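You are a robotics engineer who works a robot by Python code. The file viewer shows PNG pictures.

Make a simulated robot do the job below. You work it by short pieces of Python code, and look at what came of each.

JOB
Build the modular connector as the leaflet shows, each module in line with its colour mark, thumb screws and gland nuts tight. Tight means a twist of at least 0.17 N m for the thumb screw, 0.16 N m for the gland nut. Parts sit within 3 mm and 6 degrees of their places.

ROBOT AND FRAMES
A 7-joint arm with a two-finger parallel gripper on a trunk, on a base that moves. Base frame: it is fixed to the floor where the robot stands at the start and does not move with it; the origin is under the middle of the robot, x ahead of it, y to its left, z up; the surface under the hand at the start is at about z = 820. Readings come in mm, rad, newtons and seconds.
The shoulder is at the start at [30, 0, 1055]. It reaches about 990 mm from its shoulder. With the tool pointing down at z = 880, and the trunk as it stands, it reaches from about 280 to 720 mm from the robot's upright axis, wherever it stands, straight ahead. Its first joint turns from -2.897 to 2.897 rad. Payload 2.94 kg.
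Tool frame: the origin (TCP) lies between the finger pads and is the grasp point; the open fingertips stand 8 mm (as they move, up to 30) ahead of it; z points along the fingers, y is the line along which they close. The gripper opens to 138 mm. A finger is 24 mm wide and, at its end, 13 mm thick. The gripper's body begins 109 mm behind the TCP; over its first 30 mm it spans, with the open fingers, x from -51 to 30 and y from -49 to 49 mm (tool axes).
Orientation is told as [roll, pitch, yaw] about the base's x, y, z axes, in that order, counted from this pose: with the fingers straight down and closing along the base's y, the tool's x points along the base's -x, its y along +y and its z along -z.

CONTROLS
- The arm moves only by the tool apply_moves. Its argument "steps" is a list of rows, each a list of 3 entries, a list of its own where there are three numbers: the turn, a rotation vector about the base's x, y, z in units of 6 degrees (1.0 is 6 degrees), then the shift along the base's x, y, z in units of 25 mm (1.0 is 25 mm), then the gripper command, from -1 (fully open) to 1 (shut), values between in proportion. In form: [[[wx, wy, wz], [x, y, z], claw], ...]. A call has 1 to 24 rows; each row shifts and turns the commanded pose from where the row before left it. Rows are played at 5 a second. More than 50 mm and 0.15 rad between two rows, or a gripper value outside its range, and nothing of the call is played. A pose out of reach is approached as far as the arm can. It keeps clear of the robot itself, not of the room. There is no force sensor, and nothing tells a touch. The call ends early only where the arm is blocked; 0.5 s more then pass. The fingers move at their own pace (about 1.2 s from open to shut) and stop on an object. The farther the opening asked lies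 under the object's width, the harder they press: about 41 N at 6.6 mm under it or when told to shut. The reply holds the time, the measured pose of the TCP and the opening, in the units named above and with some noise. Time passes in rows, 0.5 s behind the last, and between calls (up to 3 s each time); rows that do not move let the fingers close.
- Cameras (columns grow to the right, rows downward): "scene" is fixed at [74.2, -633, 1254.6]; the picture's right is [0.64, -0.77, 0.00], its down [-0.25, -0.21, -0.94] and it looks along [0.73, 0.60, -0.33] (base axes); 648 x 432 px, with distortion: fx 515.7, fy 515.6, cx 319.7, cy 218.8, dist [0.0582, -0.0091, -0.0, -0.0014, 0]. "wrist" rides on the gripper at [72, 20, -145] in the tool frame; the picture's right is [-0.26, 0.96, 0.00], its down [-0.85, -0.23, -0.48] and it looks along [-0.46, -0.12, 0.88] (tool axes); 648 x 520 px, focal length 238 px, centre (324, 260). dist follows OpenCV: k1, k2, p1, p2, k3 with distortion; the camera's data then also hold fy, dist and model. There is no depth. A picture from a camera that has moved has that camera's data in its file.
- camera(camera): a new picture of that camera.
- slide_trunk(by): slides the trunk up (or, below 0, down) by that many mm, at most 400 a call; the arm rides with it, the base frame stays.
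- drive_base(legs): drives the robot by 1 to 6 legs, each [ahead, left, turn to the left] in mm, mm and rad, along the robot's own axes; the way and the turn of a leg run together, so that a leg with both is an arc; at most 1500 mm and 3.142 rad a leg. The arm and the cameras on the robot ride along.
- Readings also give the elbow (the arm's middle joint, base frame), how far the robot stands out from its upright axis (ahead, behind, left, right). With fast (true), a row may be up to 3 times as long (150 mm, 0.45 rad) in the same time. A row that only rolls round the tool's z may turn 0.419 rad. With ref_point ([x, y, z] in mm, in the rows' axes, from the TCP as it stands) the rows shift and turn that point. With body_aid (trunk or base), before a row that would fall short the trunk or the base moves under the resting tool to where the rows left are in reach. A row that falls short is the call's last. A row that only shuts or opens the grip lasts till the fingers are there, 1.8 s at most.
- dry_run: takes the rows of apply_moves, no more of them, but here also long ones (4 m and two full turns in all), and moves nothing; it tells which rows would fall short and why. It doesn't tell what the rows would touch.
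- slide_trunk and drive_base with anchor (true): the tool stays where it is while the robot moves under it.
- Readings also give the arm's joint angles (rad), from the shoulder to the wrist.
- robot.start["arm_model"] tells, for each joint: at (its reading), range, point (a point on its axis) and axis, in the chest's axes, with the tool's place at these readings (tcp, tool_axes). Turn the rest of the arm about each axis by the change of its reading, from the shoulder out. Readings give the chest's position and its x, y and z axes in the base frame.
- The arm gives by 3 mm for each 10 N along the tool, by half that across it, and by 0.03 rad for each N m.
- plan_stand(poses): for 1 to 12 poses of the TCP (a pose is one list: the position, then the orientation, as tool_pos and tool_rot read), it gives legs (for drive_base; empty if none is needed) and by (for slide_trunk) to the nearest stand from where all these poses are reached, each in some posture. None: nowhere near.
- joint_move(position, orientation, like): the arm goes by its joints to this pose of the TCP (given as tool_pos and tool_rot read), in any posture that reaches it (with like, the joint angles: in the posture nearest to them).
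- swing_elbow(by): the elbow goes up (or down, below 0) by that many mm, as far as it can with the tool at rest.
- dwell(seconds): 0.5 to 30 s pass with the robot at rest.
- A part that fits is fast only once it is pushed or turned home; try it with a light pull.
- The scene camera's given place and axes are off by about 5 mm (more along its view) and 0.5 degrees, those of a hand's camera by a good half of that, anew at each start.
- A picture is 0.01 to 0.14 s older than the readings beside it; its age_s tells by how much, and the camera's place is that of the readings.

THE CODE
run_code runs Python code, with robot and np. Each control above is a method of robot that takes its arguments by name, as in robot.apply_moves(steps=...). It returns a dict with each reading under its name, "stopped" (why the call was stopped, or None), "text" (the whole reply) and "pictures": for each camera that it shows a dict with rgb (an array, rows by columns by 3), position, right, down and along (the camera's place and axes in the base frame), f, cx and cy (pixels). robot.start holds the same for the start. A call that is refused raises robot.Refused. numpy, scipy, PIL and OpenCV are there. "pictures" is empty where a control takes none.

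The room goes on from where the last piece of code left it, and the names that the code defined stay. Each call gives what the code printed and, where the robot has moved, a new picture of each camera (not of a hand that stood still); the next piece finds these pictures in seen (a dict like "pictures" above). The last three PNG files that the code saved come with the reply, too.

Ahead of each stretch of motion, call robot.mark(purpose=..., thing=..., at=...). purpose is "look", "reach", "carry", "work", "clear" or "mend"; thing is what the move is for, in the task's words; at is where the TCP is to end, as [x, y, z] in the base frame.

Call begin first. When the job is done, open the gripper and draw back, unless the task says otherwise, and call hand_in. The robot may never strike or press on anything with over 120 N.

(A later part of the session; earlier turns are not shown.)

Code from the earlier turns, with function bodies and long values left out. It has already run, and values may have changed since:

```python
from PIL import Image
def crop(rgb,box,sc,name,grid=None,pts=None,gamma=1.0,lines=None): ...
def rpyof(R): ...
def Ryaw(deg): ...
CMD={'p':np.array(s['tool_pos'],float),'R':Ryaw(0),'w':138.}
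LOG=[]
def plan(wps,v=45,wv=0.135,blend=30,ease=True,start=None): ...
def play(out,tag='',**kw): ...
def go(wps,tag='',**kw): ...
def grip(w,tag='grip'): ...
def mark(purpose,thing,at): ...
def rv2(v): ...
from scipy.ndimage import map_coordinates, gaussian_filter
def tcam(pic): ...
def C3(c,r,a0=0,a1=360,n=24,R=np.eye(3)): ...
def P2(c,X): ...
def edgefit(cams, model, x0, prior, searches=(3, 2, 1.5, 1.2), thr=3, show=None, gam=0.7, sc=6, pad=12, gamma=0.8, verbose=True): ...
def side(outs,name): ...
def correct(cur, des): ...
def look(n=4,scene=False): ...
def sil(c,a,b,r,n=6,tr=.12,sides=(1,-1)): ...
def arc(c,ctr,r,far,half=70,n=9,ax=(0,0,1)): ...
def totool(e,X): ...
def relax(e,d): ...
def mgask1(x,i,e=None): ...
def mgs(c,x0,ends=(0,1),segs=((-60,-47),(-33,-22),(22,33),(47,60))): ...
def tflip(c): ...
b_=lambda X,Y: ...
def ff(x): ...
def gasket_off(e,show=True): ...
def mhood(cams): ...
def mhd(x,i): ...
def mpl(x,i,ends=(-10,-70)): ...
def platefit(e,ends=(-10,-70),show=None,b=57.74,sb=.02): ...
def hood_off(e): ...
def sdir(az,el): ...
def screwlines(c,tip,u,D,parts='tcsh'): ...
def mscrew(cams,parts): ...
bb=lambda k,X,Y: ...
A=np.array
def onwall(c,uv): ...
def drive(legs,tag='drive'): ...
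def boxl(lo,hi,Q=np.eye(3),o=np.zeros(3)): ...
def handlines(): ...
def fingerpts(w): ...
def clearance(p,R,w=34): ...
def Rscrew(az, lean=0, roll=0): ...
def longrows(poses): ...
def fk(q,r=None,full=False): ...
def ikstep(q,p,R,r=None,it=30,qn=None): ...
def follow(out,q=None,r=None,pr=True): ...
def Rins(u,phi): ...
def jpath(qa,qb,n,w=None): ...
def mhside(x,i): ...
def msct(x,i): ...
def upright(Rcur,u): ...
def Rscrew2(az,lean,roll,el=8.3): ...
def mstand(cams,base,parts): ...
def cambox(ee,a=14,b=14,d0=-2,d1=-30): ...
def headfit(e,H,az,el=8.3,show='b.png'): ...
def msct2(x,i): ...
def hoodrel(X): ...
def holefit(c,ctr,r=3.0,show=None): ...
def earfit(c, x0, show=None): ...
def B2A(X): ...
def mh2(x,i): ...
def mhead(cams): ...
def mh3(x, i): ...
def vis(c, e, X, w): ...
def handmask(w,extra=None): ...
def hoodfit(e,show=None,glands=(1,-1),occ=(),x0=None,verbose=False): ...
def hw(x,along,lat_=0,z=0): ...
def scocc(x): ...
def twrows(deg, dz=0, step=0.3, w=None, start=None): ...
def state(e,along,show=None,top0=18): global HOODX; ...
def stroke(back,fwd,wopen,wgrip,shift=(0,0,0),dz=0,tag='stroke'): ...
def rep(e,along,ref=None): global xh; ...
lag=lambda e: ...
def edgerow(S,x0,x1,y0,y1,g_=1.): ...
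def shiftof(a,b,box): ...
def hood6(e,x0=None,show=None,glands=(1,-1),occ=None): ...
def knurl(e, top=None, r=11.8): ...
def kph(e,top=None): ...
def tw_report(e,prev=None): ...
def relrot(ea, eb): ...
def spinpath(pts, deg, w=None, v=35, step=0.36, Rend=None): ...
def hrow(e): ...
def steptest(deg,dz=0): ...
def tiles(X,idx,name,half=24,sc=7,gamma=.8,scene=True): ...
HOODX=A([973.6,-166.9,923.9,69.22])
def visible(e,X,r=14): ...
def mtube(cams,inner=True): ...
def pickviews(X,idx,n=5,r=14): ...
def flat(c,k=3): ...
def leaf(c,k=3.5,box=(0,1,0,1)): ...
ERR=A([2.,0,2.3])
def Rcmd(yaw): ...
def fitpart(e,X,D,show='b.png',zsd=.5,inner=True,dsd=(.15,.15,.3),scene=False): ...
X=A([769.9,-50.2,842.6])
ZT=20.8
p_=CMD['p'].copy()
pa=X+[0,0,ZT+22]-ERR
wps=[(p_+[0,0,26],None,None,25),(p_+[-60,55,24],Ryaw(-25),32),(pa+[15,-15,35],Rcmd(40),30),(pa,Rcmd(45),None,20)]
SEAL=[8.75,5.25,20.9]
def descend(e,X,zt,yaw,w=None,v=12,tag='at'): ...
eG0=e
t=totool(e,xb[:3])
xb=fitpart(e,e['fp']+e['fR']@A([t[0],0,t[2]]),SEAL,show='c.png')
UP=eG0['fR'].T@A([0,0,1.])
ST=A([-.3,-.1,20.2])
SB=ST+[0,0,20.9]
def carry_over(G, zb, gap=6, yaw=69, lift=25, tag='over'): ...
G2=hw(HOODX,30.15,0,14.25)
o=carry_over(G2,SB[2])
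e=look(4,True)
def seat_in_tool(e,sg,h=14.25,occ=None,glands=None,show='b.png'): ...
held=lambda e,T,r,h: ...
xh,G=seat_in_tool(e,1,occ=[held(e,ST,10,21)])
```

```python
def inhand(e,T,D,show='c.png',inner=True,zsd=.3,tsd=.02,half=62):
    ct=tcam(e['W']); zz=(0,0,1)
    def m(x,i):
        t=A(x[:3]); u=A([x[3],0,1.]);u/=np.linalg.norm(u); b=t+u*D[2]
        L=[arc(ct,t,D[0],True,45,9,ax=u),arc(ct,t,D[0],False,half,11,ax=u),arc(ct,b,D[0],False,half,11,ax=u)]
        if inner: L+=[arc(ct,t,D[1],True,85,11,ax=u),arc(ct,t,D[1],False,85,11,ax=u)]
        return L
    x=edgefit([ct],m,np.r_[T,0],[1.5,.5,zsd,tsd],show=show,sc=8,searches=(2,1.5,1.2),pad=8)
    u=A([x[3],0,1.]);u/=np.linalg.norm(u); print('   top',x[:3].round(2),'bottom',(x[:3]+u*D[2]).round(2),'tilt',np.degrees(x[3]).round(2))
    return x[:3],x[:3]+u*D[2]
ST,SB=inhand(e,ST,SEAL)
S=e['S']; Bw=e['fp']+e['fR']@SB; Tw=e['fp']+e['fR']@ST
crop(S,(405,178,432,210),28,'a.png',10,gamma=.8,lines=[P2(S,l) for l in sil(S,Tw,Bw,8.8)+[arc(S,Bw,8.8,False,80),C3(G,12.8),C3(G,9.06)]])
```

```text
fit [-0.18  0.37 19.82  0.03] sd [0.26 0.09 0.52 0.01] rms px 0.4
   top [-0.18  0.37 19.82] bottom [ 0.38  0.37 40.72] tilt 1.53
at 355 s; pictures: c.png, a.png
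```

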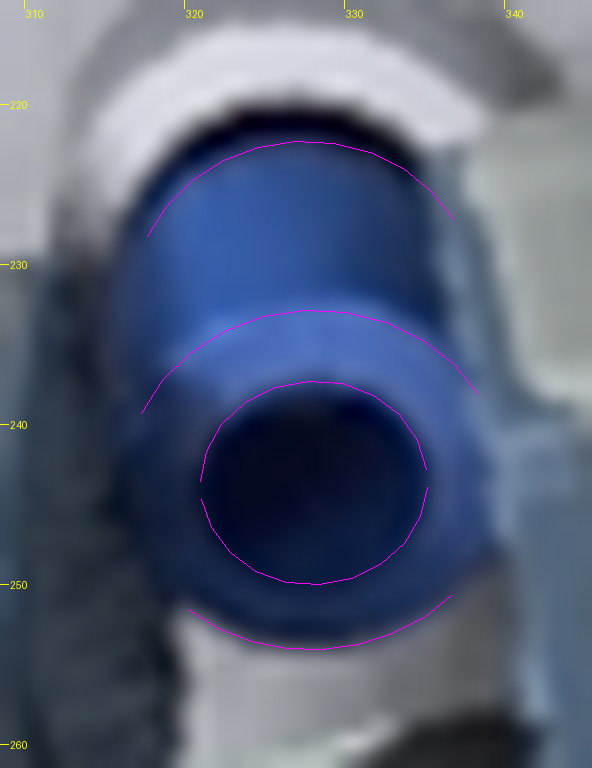

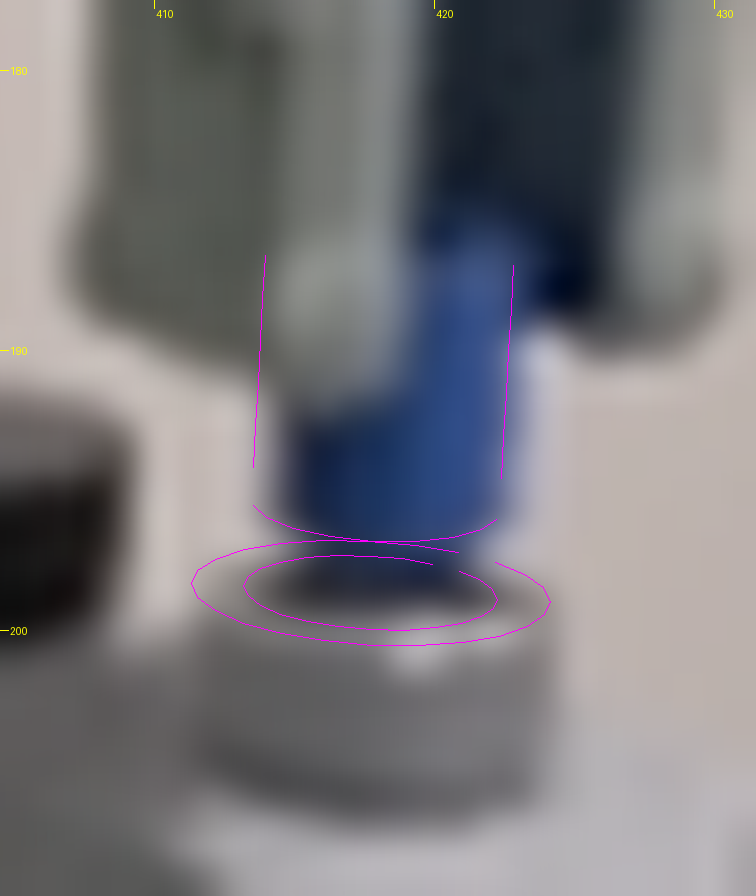

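```python
eO=e
p_=CMD['p'].copy()
e=go([(p_+[0,0,-5],None,None,5),(p_+[0,0,-10],None,None,3)],'seal in'); e=look(4,True)
xh,G=seat_in_tool(e,1,occ=[held(e,ST,10,21)],show=None)
side([crop(e['c'],(295,190,365,270),10,None,10,gamma=.7),crop(e['S'],(395,165,440,215),16,None,10,gamma=.8)],'a.png')
```

```text
[164] seal in t=356.1 pos=[ 983.2 -138.7  980.8] rpy=[ 0.2 -0.4 69.1] w=18.0 err=[0.9 0.  7.8] rerr(mrad)=[11.  4. -2.] q=[ 0.39  0.69  0.03  1.48 -0.01  0.97 -0.38] 
   fused [ 983.56 -137.95  980.81] [ 0.2  -0.47 69.13] f-err [1.3 0.8 7.9]
fit [ 973.15 -166.31  923.61   69.38] sd [0.04 0.03 0.17 0.07] rms px 0.22
   seat in tool [ 0.41 -0.4  42.95]
at 356 s; pictures: scene, wrist, a.png
```

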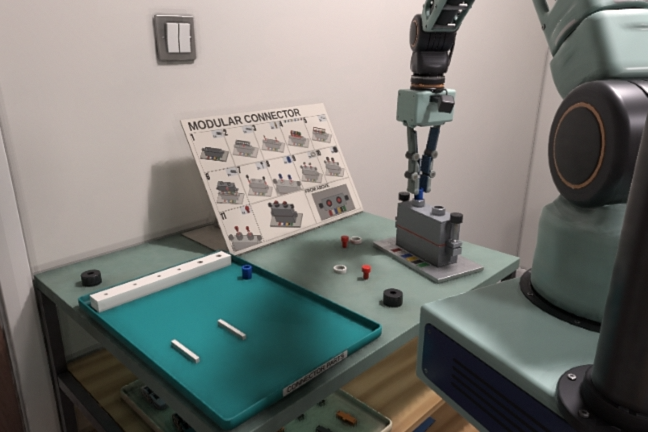

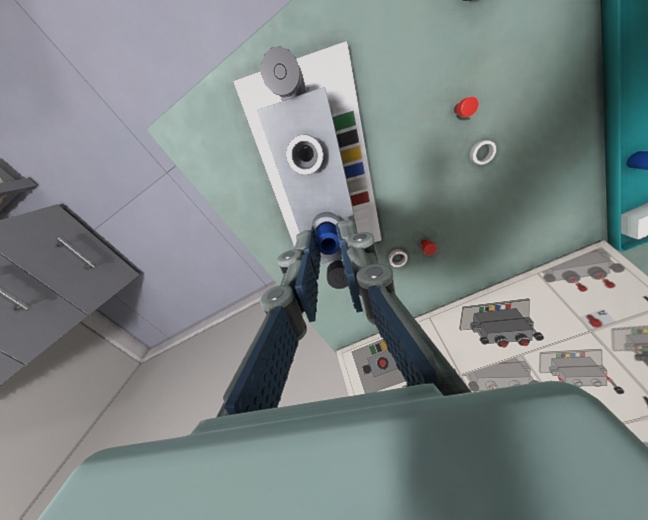

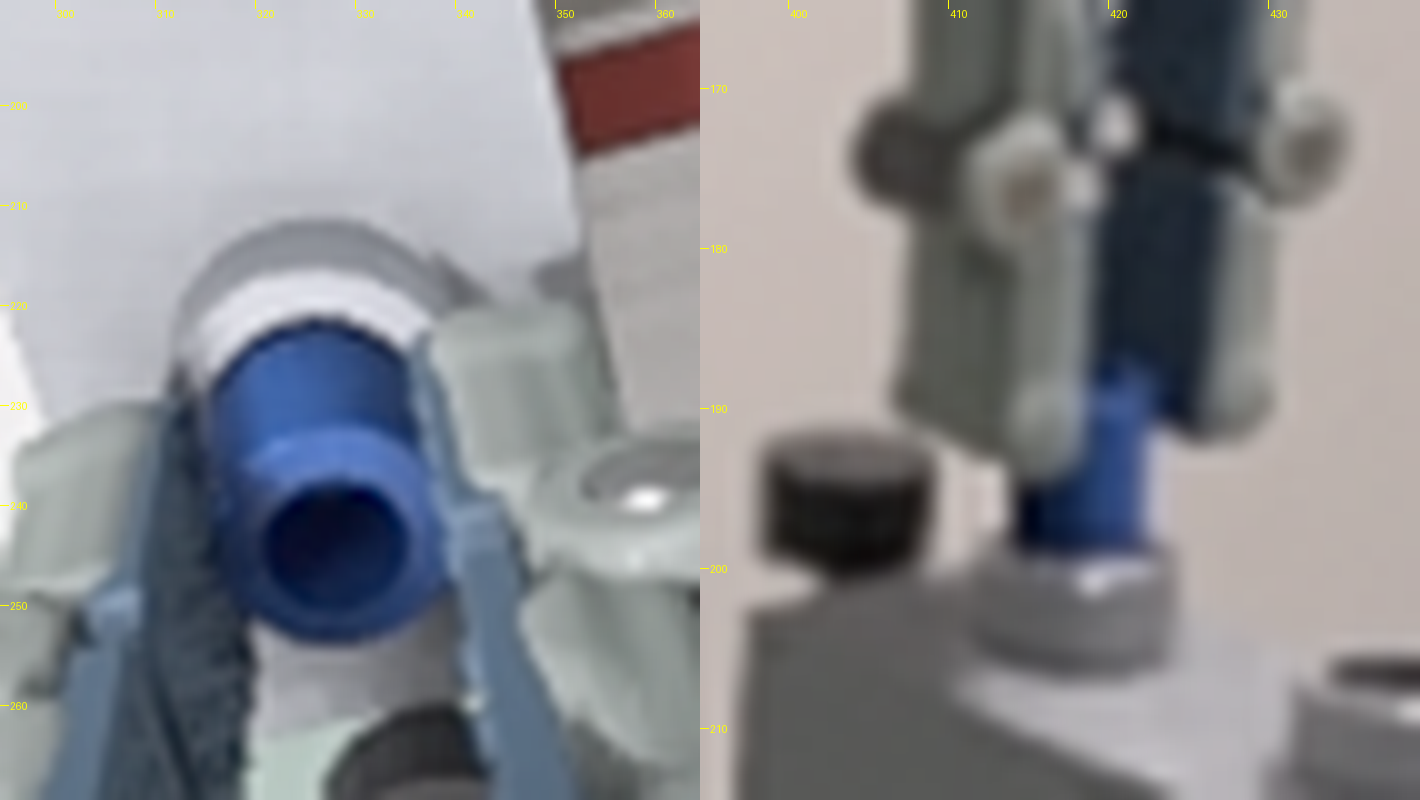

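```python
def polar(e,G,rs,angs,gam=1):
    ct=tcam(e['W']); Gt=totool(e,G); im=e['W']['rgb'].astype(float)
    a=np.radians(angs)[None,:]; r=A(rs)[:,None]
    X=np.stack([Gt[0]+r*np.cos(a),Gt[1]+r*np.sin(a),Gt[2]+0*r*a],-1); U=P2(ct,X.reshape(-1,3))
    return np.stack([map_coordinates(im[...,k],[U[:,1],U[:,0]],order=3) for k in range(3)],-1).reshape(len(rs),len(angs),3)
def showpolar(e,G,name=None):
    rs=np.arange(15,6,-.025); an=np.arange(-80,110,.25); P_=polar(e,G,rs,an)
    im=Image.fromarray(np.clip(255*(np.clip(P_,0,255)/255)**.7,0,255).astype(np.uint8))
    from PIL import ImageDraw; d=ImageDraw.Draw(im)
    for r in(12.8,9.06,8):
        y=(15-r)/.025
        for x in range(0,760,20): d.line([x,y,x+5,y],fill=(255,0,255))
    for a in range(-60,110,30): d.text(((a+80)*4,2),str(a),fill=(255,255,0))
    if name: im.save(name)
    return im
xo=hoodfit(eO,None,occ=scocc(HOODX)+[held(eO,ST,10,21)])
side([showpolar(e,G),showpolar(eO,hw(xo,30.15,0,14.25))],'a.png')
crop(e['c'],(308,208,345,258),20,'b.png',10,gamma=.6)
```

```text
at 356 s; pictures: a.png, b.png
```

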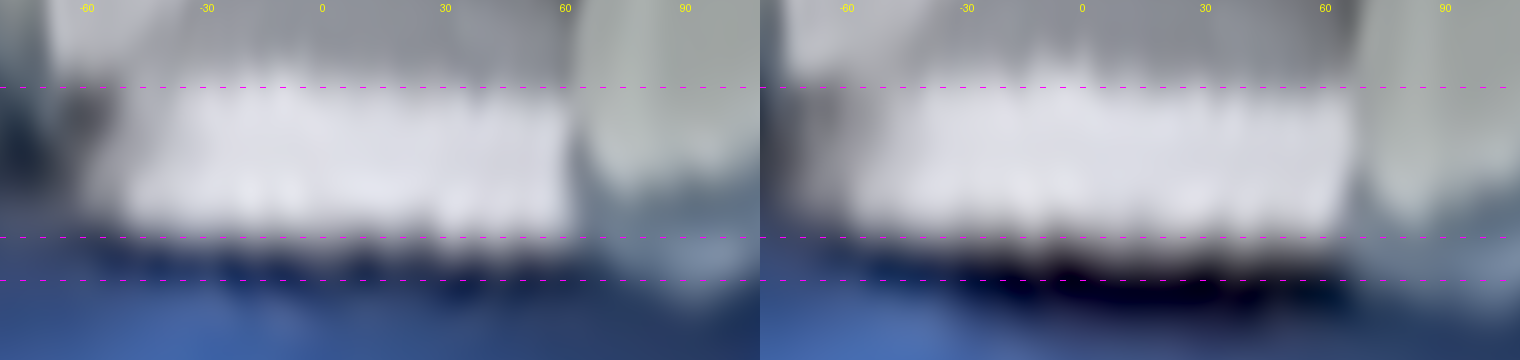

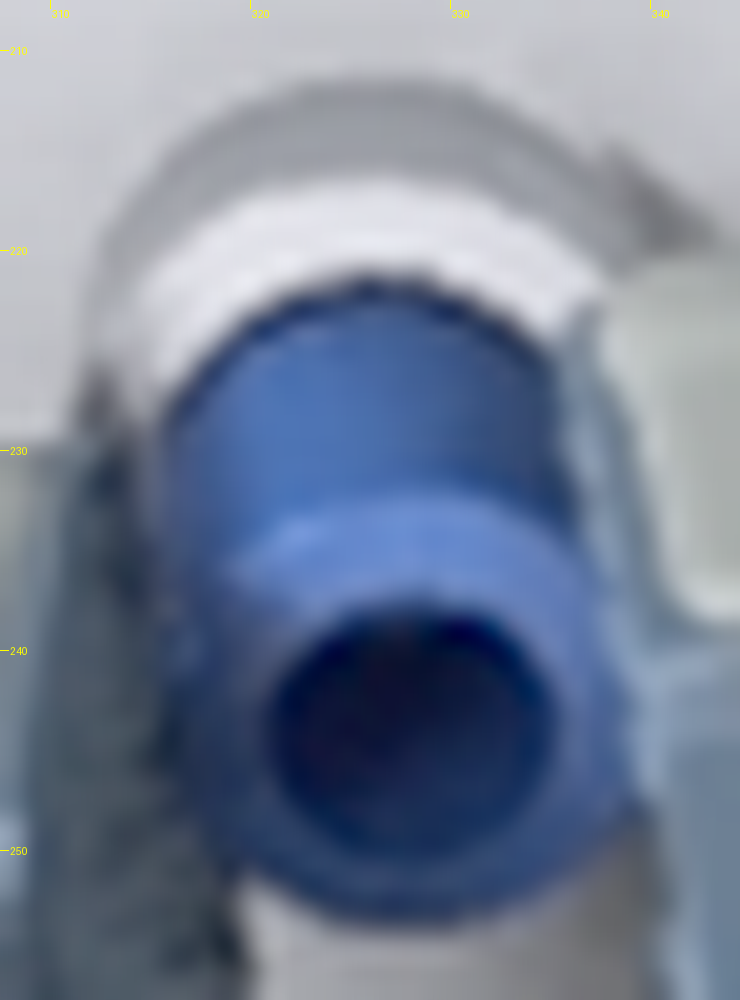

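```python
def wiggle(c0,r=.7,n=8,turns=1,dz=0,a0=0):
    R=CMD['R'].copy(); o=[]
    for k in range(int(n*turns)+1):
        a=a0+2*np.pi*k/n; o.append((c0+R@A([r*np.cos(a),r*np.sin(a),dz*k/(n*turns)]),R,CMD['w']))
    o.append((c0+R@A([0,0,dz]),R,CMD['w'])); return o
c0=CMD['p']+CMD['R']@A([.6,-.45,-2.6])
e=play([(CMD['p']+[0,0,2.6],CMD['R'].copy(),CMD['w']),(c0,CMD['R'].copy(),CMD['w'])]+wiggle(c0,.7,6,1,.6),'seal seek'); e=look(4,True)
xh,G=seat_in_tool(e,1,occ=[held(e,ST,10,21)],show=None)
side([crop(e['c'],(295,190,365,270),10,None,10,gamma=.7),crop(e['S'],(395,165,440,215),16,None,10,gamma=.8)],'a.png')
```

```text
[165] seal seek t=358.3 pos=[ 983.6 -139.   980.7] rpy=[ 0.4 -0.6 69.2] w=18.0 err=[1.1 0.4 5.7] rerr(mrad)=[16.  6. -0.] q=[ 0.4   0.69  0.03  1.48 -0.01  0.97 -0.39] 
   fused [ 984.2  -139.08  981.39] [ 0.44 -0.6  69.17] f-err [1.7 0.3 6.4]
fit [ 973.43 -166.95  924.38   69.28] sd [0.04 0.04 0.17 0.07] rms px 0.26
   seat in tool [ 0.18 -0.12 42.75]
at 358 s; pictures: scene, wrist, a.png
```

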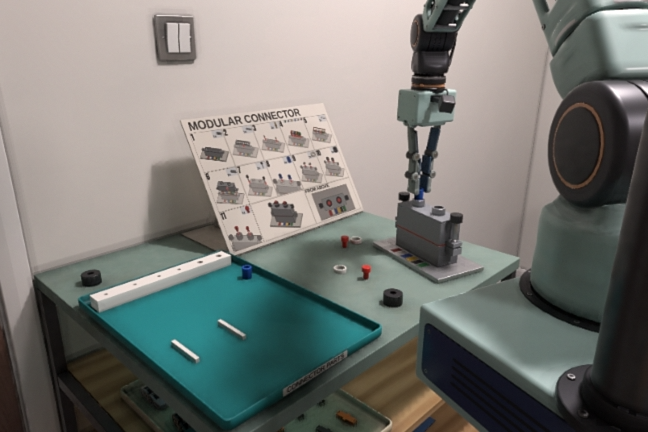

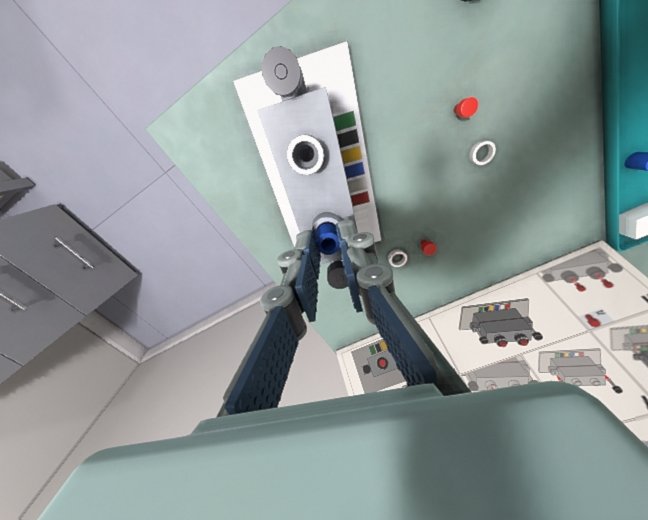

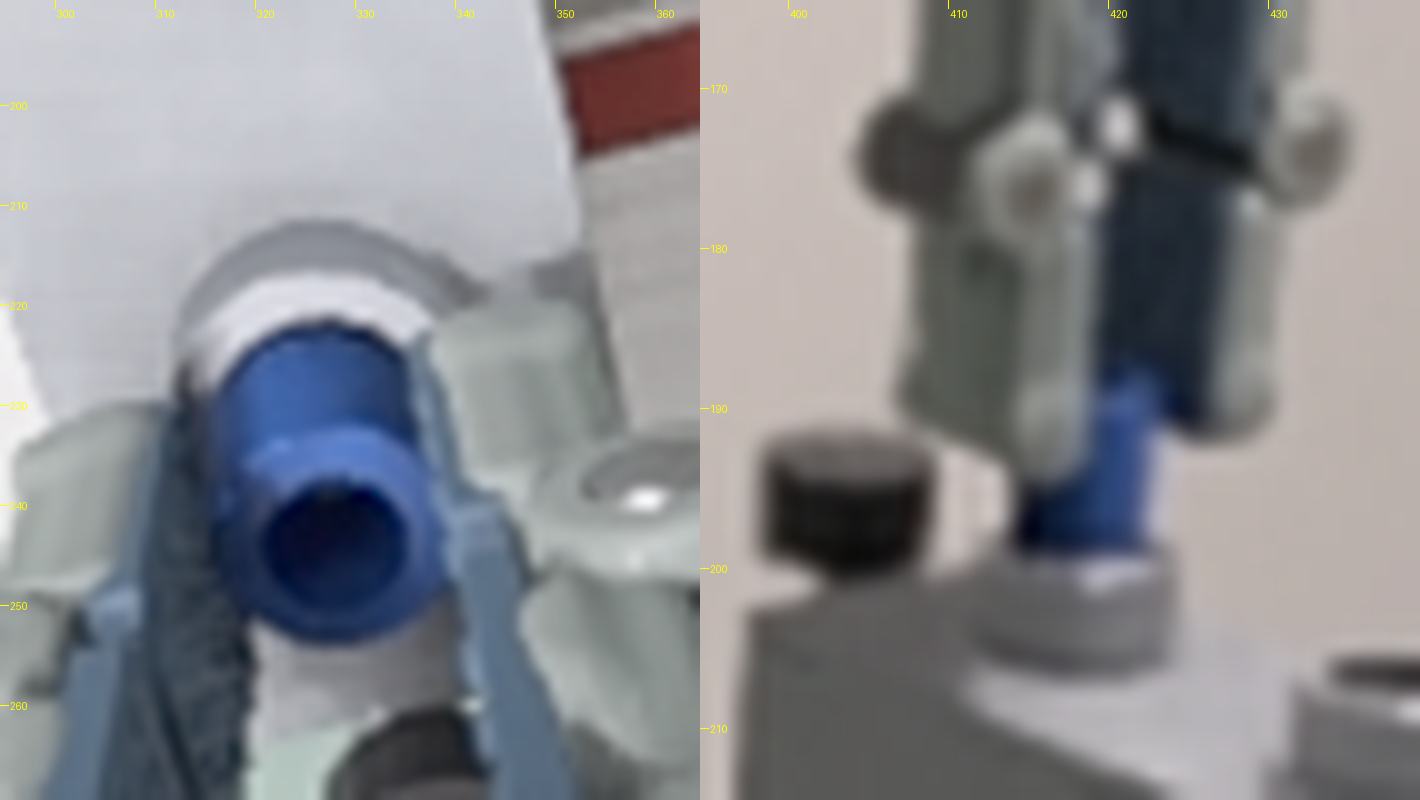

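```python
R_=CMD['R'].copy(); p_=CMD['p'].copy(); w_=CMD['w']
p1_=p_+R_@A([.25,0,-2.4])
e=play([(p_+[0,0,2.4],R_,w_),(p1_,R_,w_),(p1_,R_,w_),(p1_+[0,0,-1],R_,w_),(p1_+[0,0,-2.4],R_,w_)],'seal seek2'); e=look(4,True)
xh,G=seat_in_tool(e,1,occ=[held(e,ST,10,21)],show=None)
side([crop(e['c'],(295,190,365,270),10,None,10,gamma=.7),crop(e['S'],(395,165,440,215),16,None,10,gamma=.8)],'a.png')
```

```text
[166] seal seek2 t=359.5 pos=[ 984.5 -140.1  981.8] rpy=[ 0.2 -0.6 69.1] w=18.0 err=[ 2.1 -0.4  6.8] rerr(mrad)=[15.  3. -2.] q=[ 0.4   0.68  0.03  1.48 -0.01  0.97 -0.39] 
   fused [ 984.54 -139.23  981.36] [ 0.28 -0.57 69.11] f-err [2.1 0.4 6.4]
fit [ 972.97 -165.94  924.28   69.33] sd [0.04 0.04 0.17 0.08] rms px 0.24
   seat in tool [-0.64  1.2  42.85]
at 360 s; pictures: scene, wrist, a.png
```

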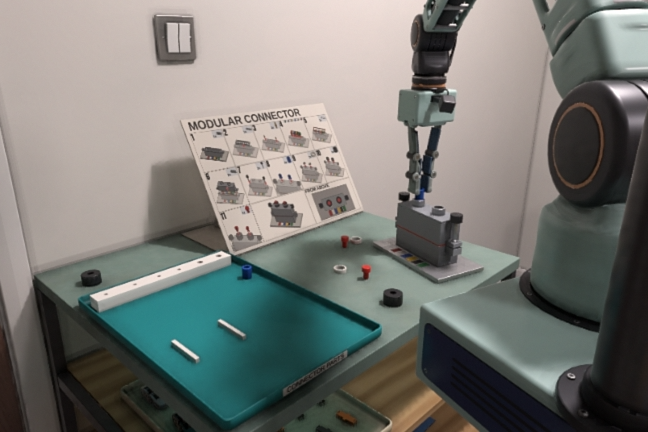

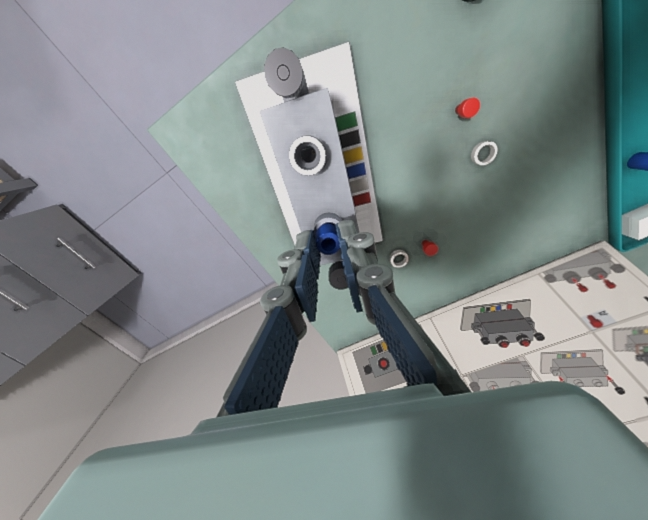

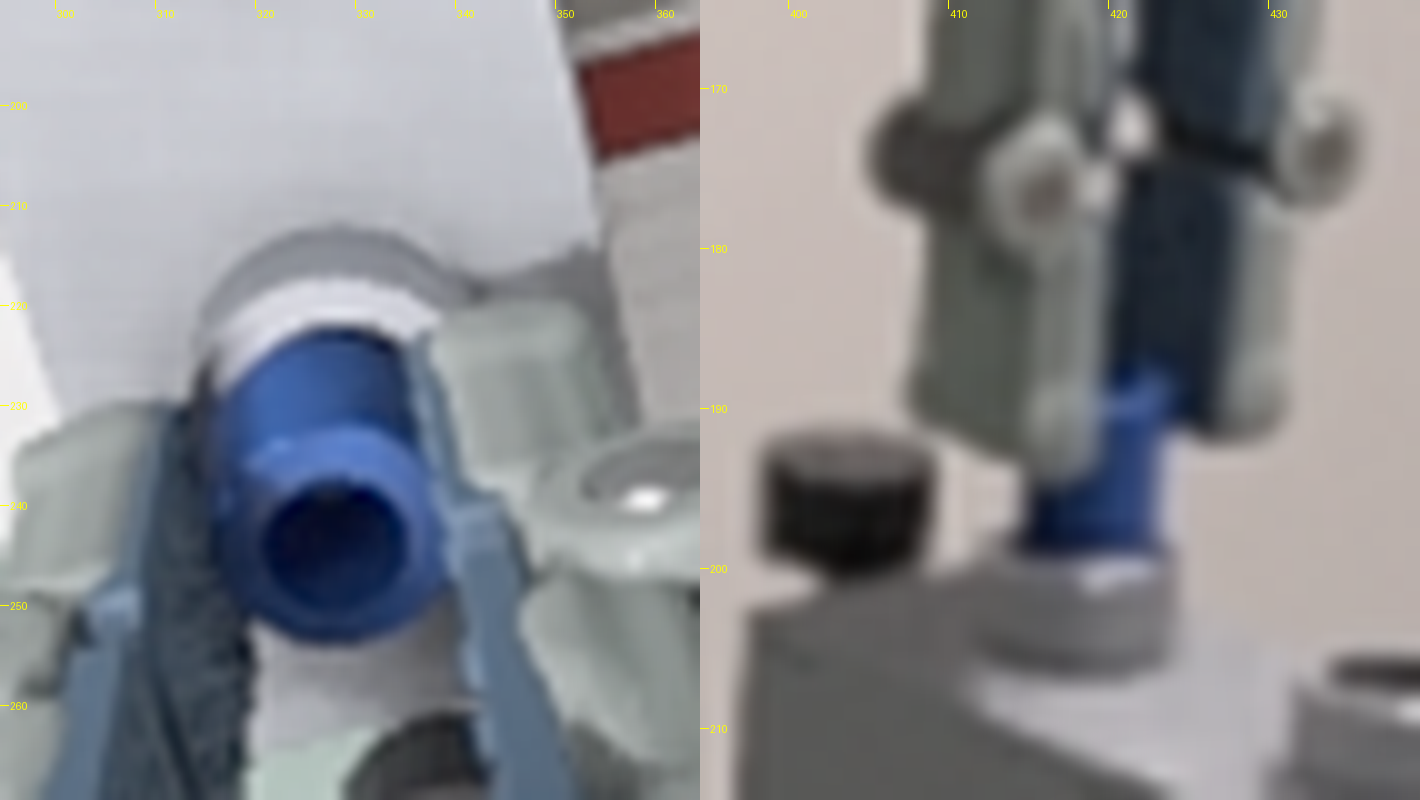

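```python
def pivot(B,rv,shift=(0,0,0),start=None,w=None):
    # turn about the tool point B by rv (tool axes, degrees) and shift it (start's tool axes)
    st=start or CMD; R=st['R']@rv2(np.radians(rv)); return (st['p']+st['R']@(A(B)+A(shift,float))-R@A(B),R,st['w'] if w is None else w)
SB=A([-.3,.15,42.85]); st0=dict(p=CMD['p'].copy(),R=CMD['R'].copy(),w=CMD['w'])
o=[pivot(SB,[2.5,0,0],[0,0,-.6]),pivot(SB,[5,0,0],[-.1,0,-.8])]+[pivot(SB,[5,0,0],[-.2,y,-.6]) for y in(.6,1.2,1.8)]
e=play(o,'seal tip'); e=look(4,True)
xh,G=seat_in_tool(e,1,occ=[held(e,ST,10,21)],show=None)
side([crop(e['c'],(295,190,365,270),10,None,10,gamma=.7),crop(e['S'],(395,165,440,215),16,None,10,gamma=.8)],'a.png')
```

```text
[167] seal tip t=360.6 pos=[ 981.4 -138.4  980. ] rpy=[-5.  -0.4 68.6] w=18.0 err=[ 4.1 -0.9  4.6] rerr(mrad)=[  9.  -0. -10.] q=[ 0.32  0.66 -0.02  1.52 -0.09  0.92 -0.29] 
   fused [ 981.8  -138.53  979.78] [-5.   -0.39 68.71] f-err [ 4.5 -1.   4.4]
fit [ 973.92 -166.86  923.04   69.33] sd [0.04 0.04 0.17 0.07] rms px 0.2
   seat in tool [-0.6   1.1  42.56]
at 361 s; pictures: scene, wrist, a.png
```

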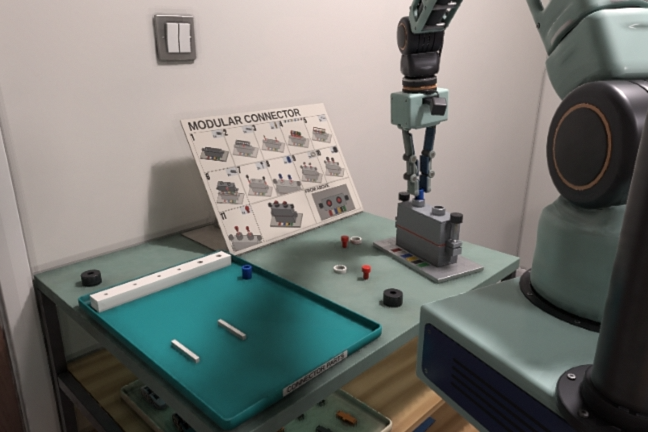

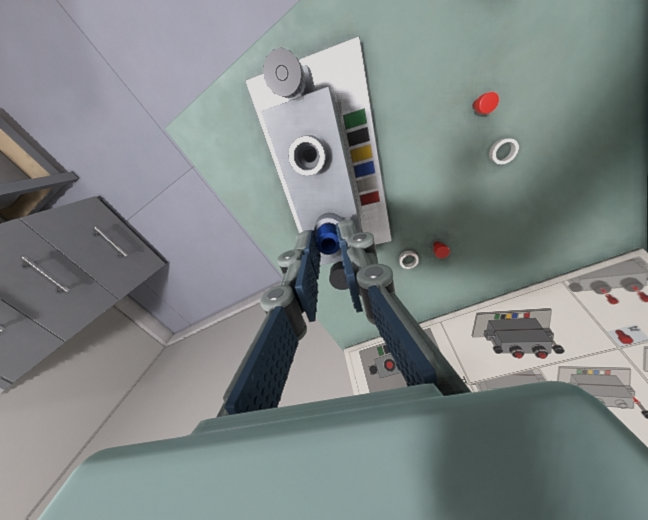

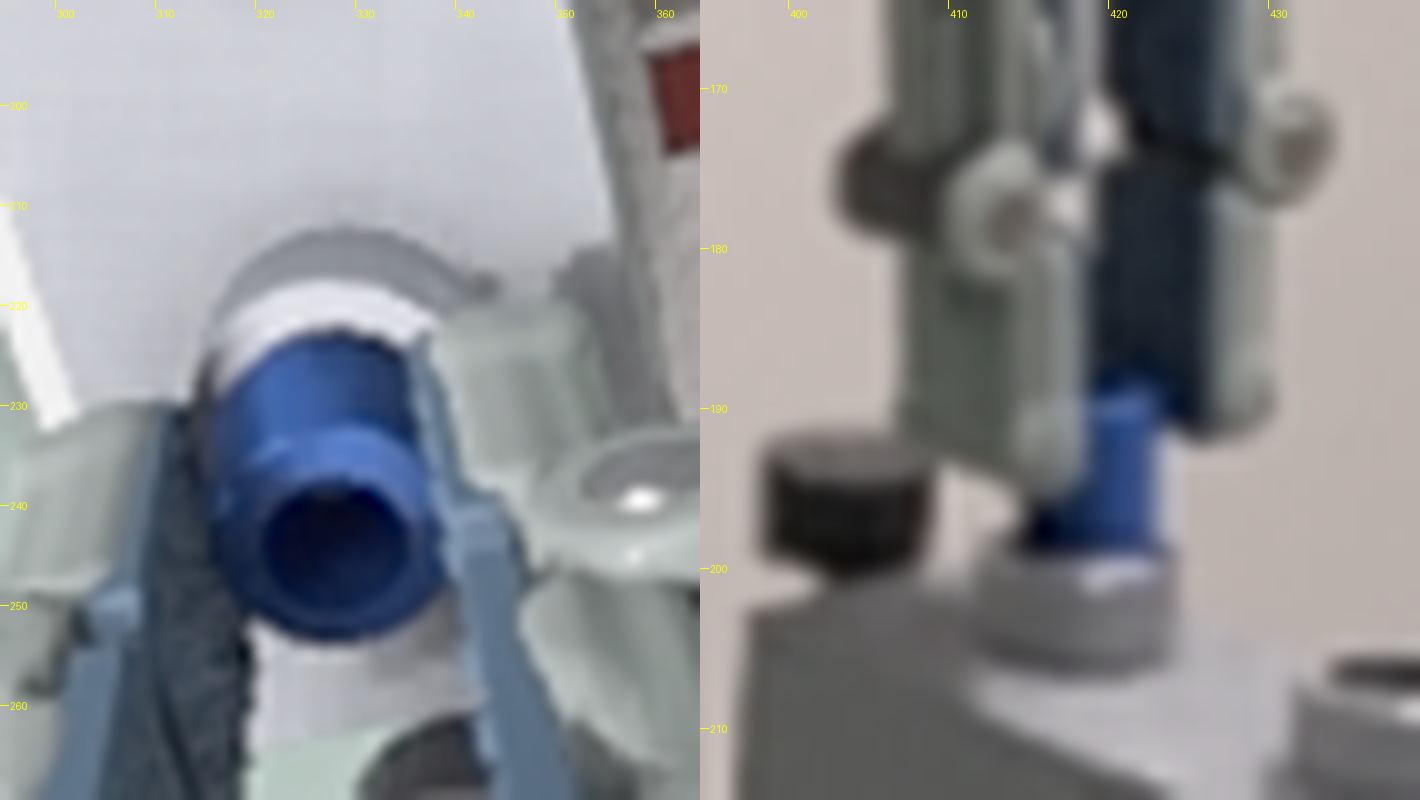

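```python
def hedge(S,row0,row1,x0,x1):
    g=S['rgb'].astype(float)[row0:row1+1,x0:x1+1].mean(0); a,b=g[0],g[-1]; d=a-b
    return x0-.5+(((g-b)@d)/(d@d)).sum()
for k in range(163,168):
    S=LOG[k]['S']
    print(k,'seal L',round(hedge(S,195,196,412,416),2),'R',round(hedge(S,195,196,421,425),2),'gland R',round(hedge(S,199,200,422,426),2), (S['rgb'][196,411:427].mean(1)).round(0))
S=LOG[160]['S']; print('empty',[round(hedge(S,r,r,409,413),2) for r in(198,199,200)],[round(hedge(S,r,r,422,426),2) for r in(199,200,201,202)])
side([crop(LOG[k]['S'],(408,186,428,210),18,None,10,gamma=.8) for k in(160,163,164,165,167)],'a.png')
side([crop(LOG[k]['c'],(310,210,345,258),11,None,10,gamma=.55) for k in(163,164,166,167)],'b.png')
```

```text
163 seal L 414.25 R 422.59 gland R 424.24 [175. 175. 173. 121.  57.  32.  37.  43.  53.  61.  67.  93. 141. 170. 169. 167.]
164 seal L 413.79 R 422.22 gland R 424.32 [175. 177. 177.  73.   9.  16.  22.  33.  49.  60.  69. 104. 167. 171. 168. 167.]
165 seal L 413.91 R 422.41 gland R 424.25 [174. 175. 176.  87.  21.  16.  22.  30.  45.  59.  64.  95. 156. 171. 168. 166.]
166 seal L 414.56 R 423.02 gland R 424.58 [175. 173. 174. 143.  58.  17.  24.  28.  36.  47.  58.  68. 111. 166. 170. 168.]
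167 seal L 413.99 R 422.88 gland R 424.67 [176. 175. 172. 127.  56.  34.  37.  32.  40.  52.  64.  75. 121. 171. 169. 166.]
empty [np.float64(409.12), np.float64(408.9), np.float64(412.37)] [np.float64(422.67), np.float64(423.15), np.float64(424.83), np.float64(424.31)]
at 361 s; pictures: a.png, b.png
```

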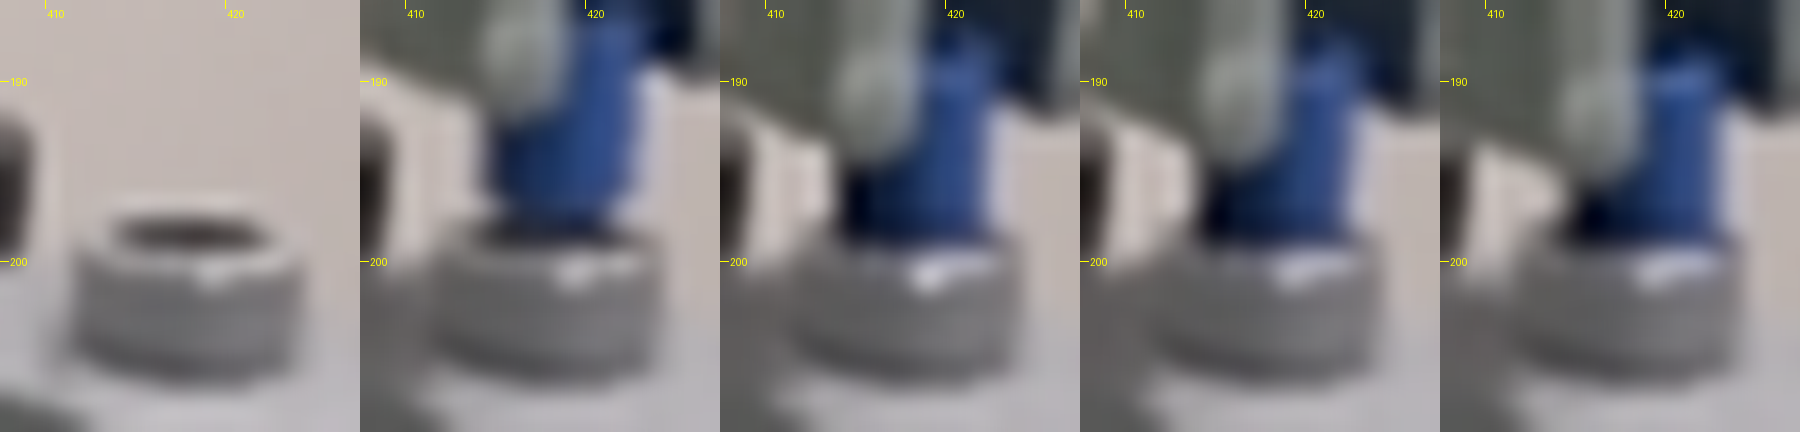

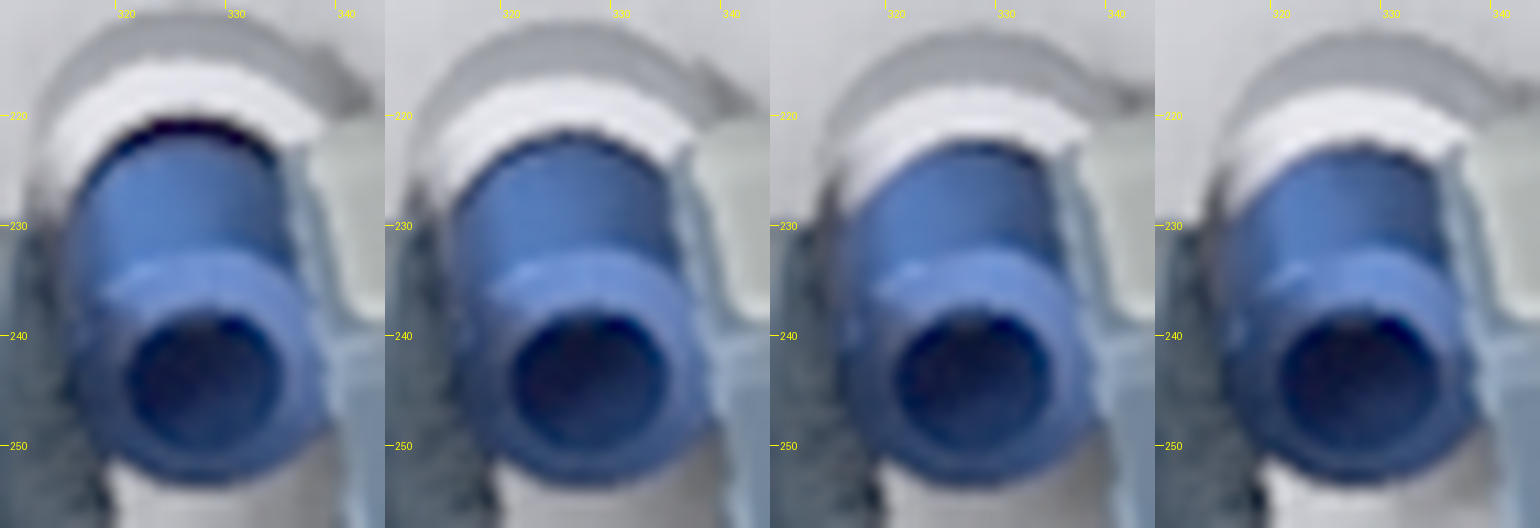

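```python
st=dict(p=CMD['p']+CMD['R'][:,2]*1.5,R=CMD['R'].copy(),w=CMD['w'])
e=play(twrows(30,.5,.14,start=st),'seal twist'); e=look(4,True)
xh,G=seat_in_tool(e,1,occ=[held(e,ST,10,21)],show=None)
side([crop(e['c'],(295,190,365,270),10,None,10,gamma=.7),crop(e['S'],(395,165,440,215),16,None,10,gamma=.8)],'a.png')
```

```text
[168] seal twist t=362.0 pos=[ 979.8 -137.9  976.6] rpy=[-4.1 -2.9 39. ] w=18.0 err=[ 2.3 -0.3  3.2] rerr(mrad)=[10.  0. -6.] q=[ 0.23  0.67 -0.14  1.53  0.01  0.91  0.16] 
   fused [ 979.8  -138.15  976.48] [-4.1  -2.91 39.  ] f-err [ 2.3 -0.6  3.1]
fit [ 973.4  -166.78  923.57   69.35] sd [0.06 0.06 0.2  0.07] rms px 0.22
   seat in tool [-1.07 -0.21 38.88]
at 362 s; pictures: scene, wrist, a.png
```

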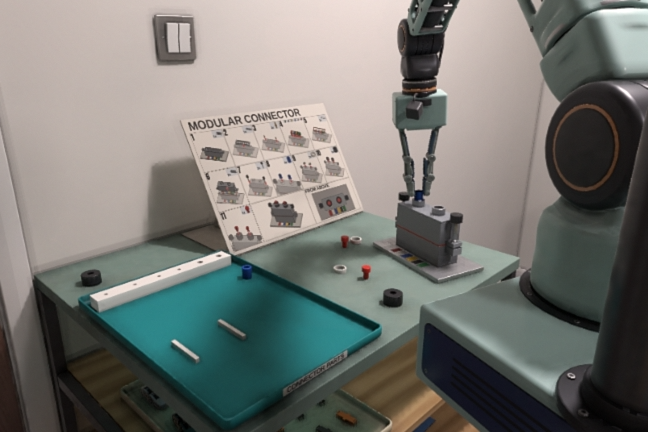

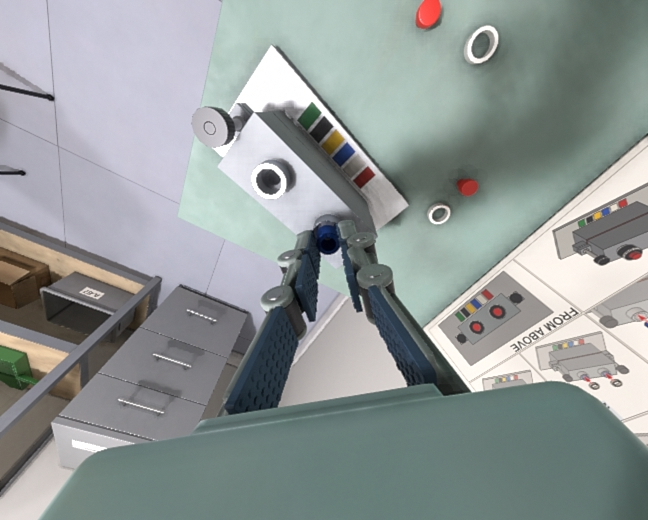

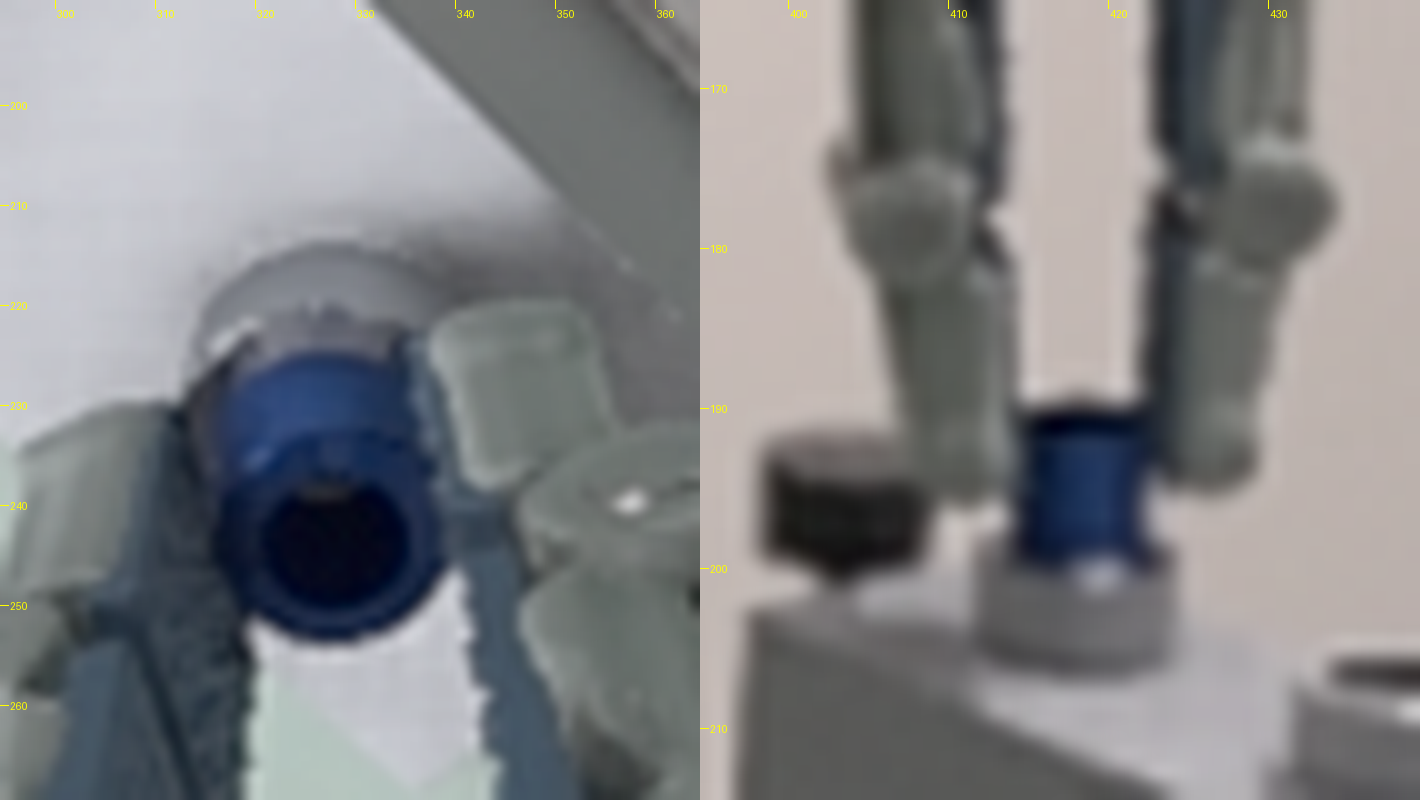

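```python
def stand_up(e,B,G,dz,yaw=None,steps=(0.5,1.)):
    # make the tool upright with tool point B on the vertical through G, then go down by dz
    yaw=np.degrees(rpyof(e['fR'])[2]) if yaw is None else yaw
    Rd=Ryaw(yaw); Bw=e['fp']+e['fR']@A(B); pd=A([G[0],G[1],Bw[2]])-Rd@A(B)
    return correct((e['fp'],e['fR']),(pd,Rd))
pc,Rc=stand_up(e,[-.9,-.1,39],G,0)
e=go([(pc+[0,0,-1],Rc,None,3),(pc+[0,0,-9.5],None,None,4)],'seal down',wv=.045); e=look(4,True)
xh,G=seat_in_tool(e,1,occ=[held(e,ST,10,21)],show=None)
side([crop(e['c'],(295,190,365,270),10,None,10,gamma=.7),crop(e['S'],(395,165,440,215),16,None,10,gamma=.8)],'a.png')
```

```text
[169] seal down t=363.4 pos=[ 983.5 -139.   967.5] rpy=[ 0.1 -0.1 39.1] w=18.0 err=[ 2.6 -0.5  3.4] rerr(mrad)=[12.  0. -5.] q=[ 0.31  0.71 -0.1   1.49  0.08  0.95  0.08] 
   fused [ 982.91 -138.71  967.2 ] [ 0.06 -0.12 39.05] f-err [ 2.  -0.2  3.1]
fit [ 973.34 -166.61  923.5    69.37] sd [0.05 0.05 0.19 0.07] rms px 0.25
   seat in tool [-0.96 -0.44 29.45]
at 363 s; pictures: scene, wrist, a.png
```

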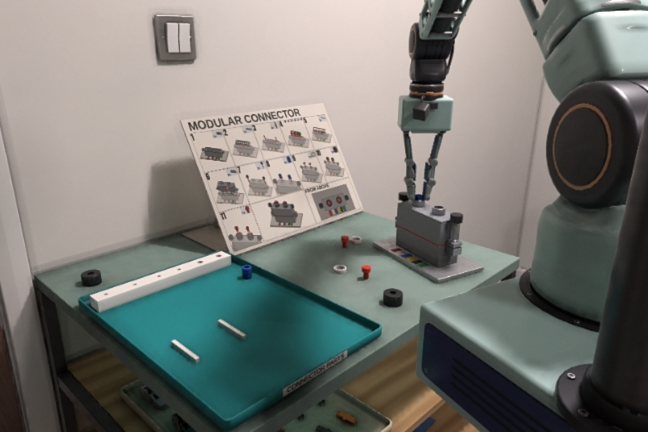

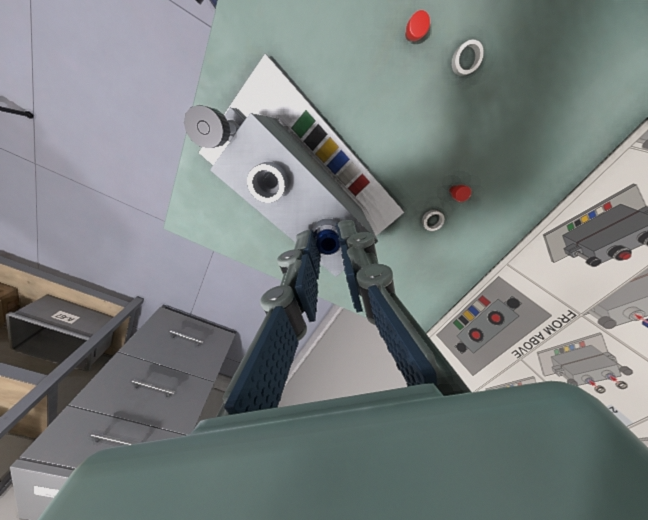

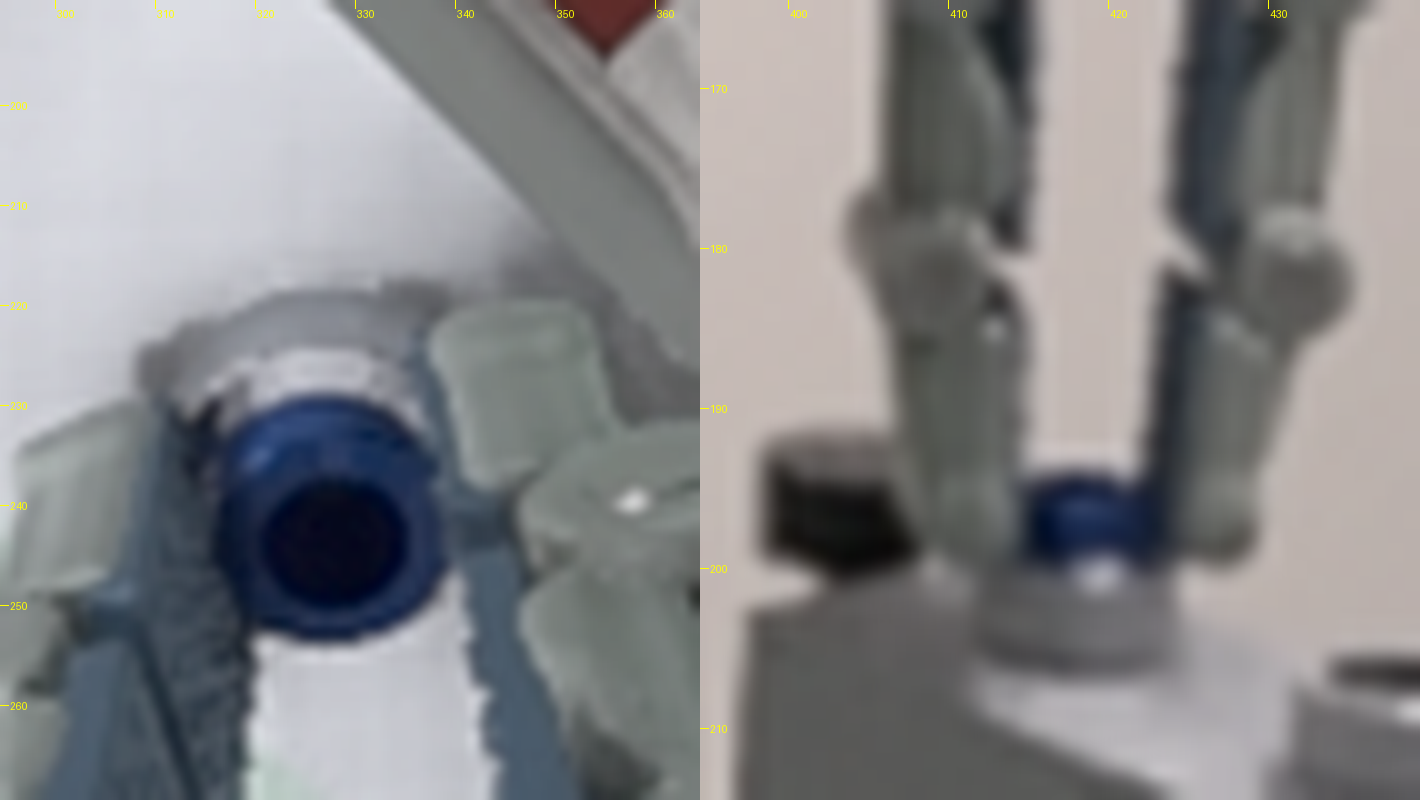

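```python
eD=e; p_=CMD['p'].copy()
mark('work','blue seal',e['fp'])
e=go([(p_+[0,0,-7.5],None,None,4)],'seal press'); e=look(4,True)
xh,G=seat_in_tool(e,1,occ=[held(e,ST,10,21)],show=None)
side([crop(e['c'],(295,190,365,270),10,None,10,gamma=.7),crop(e['S'],(395,165,440,215),16,None,10,gamma=.8)],'a.png')
```

```text
[170] seal press t=364.3 pos=[ 983.8 -139.2  967.1] rpy=[ 0.1 -0.2 38.8] w=18.0 err=[ 2.9 -0.7 10.5] rerr(mrad)=[14. -2. -9.] q=[ 0.31  0.71 -0.1   1.48  0.08  0.95  0.08] 
   fused [ 983.72 -139.5   967.15] [ 0.08 -0.24 38.91] f-err [ 2.8 -1.  10.6]
fit [ 973.83 -167.2   923.96   69.24] sd [0.05 0.05 0.19 0.07] rms px 0.23
   seat in tool [-0.81 -0.15 28.95]
at 364 s; pictures: scene, wrist, a.png
```

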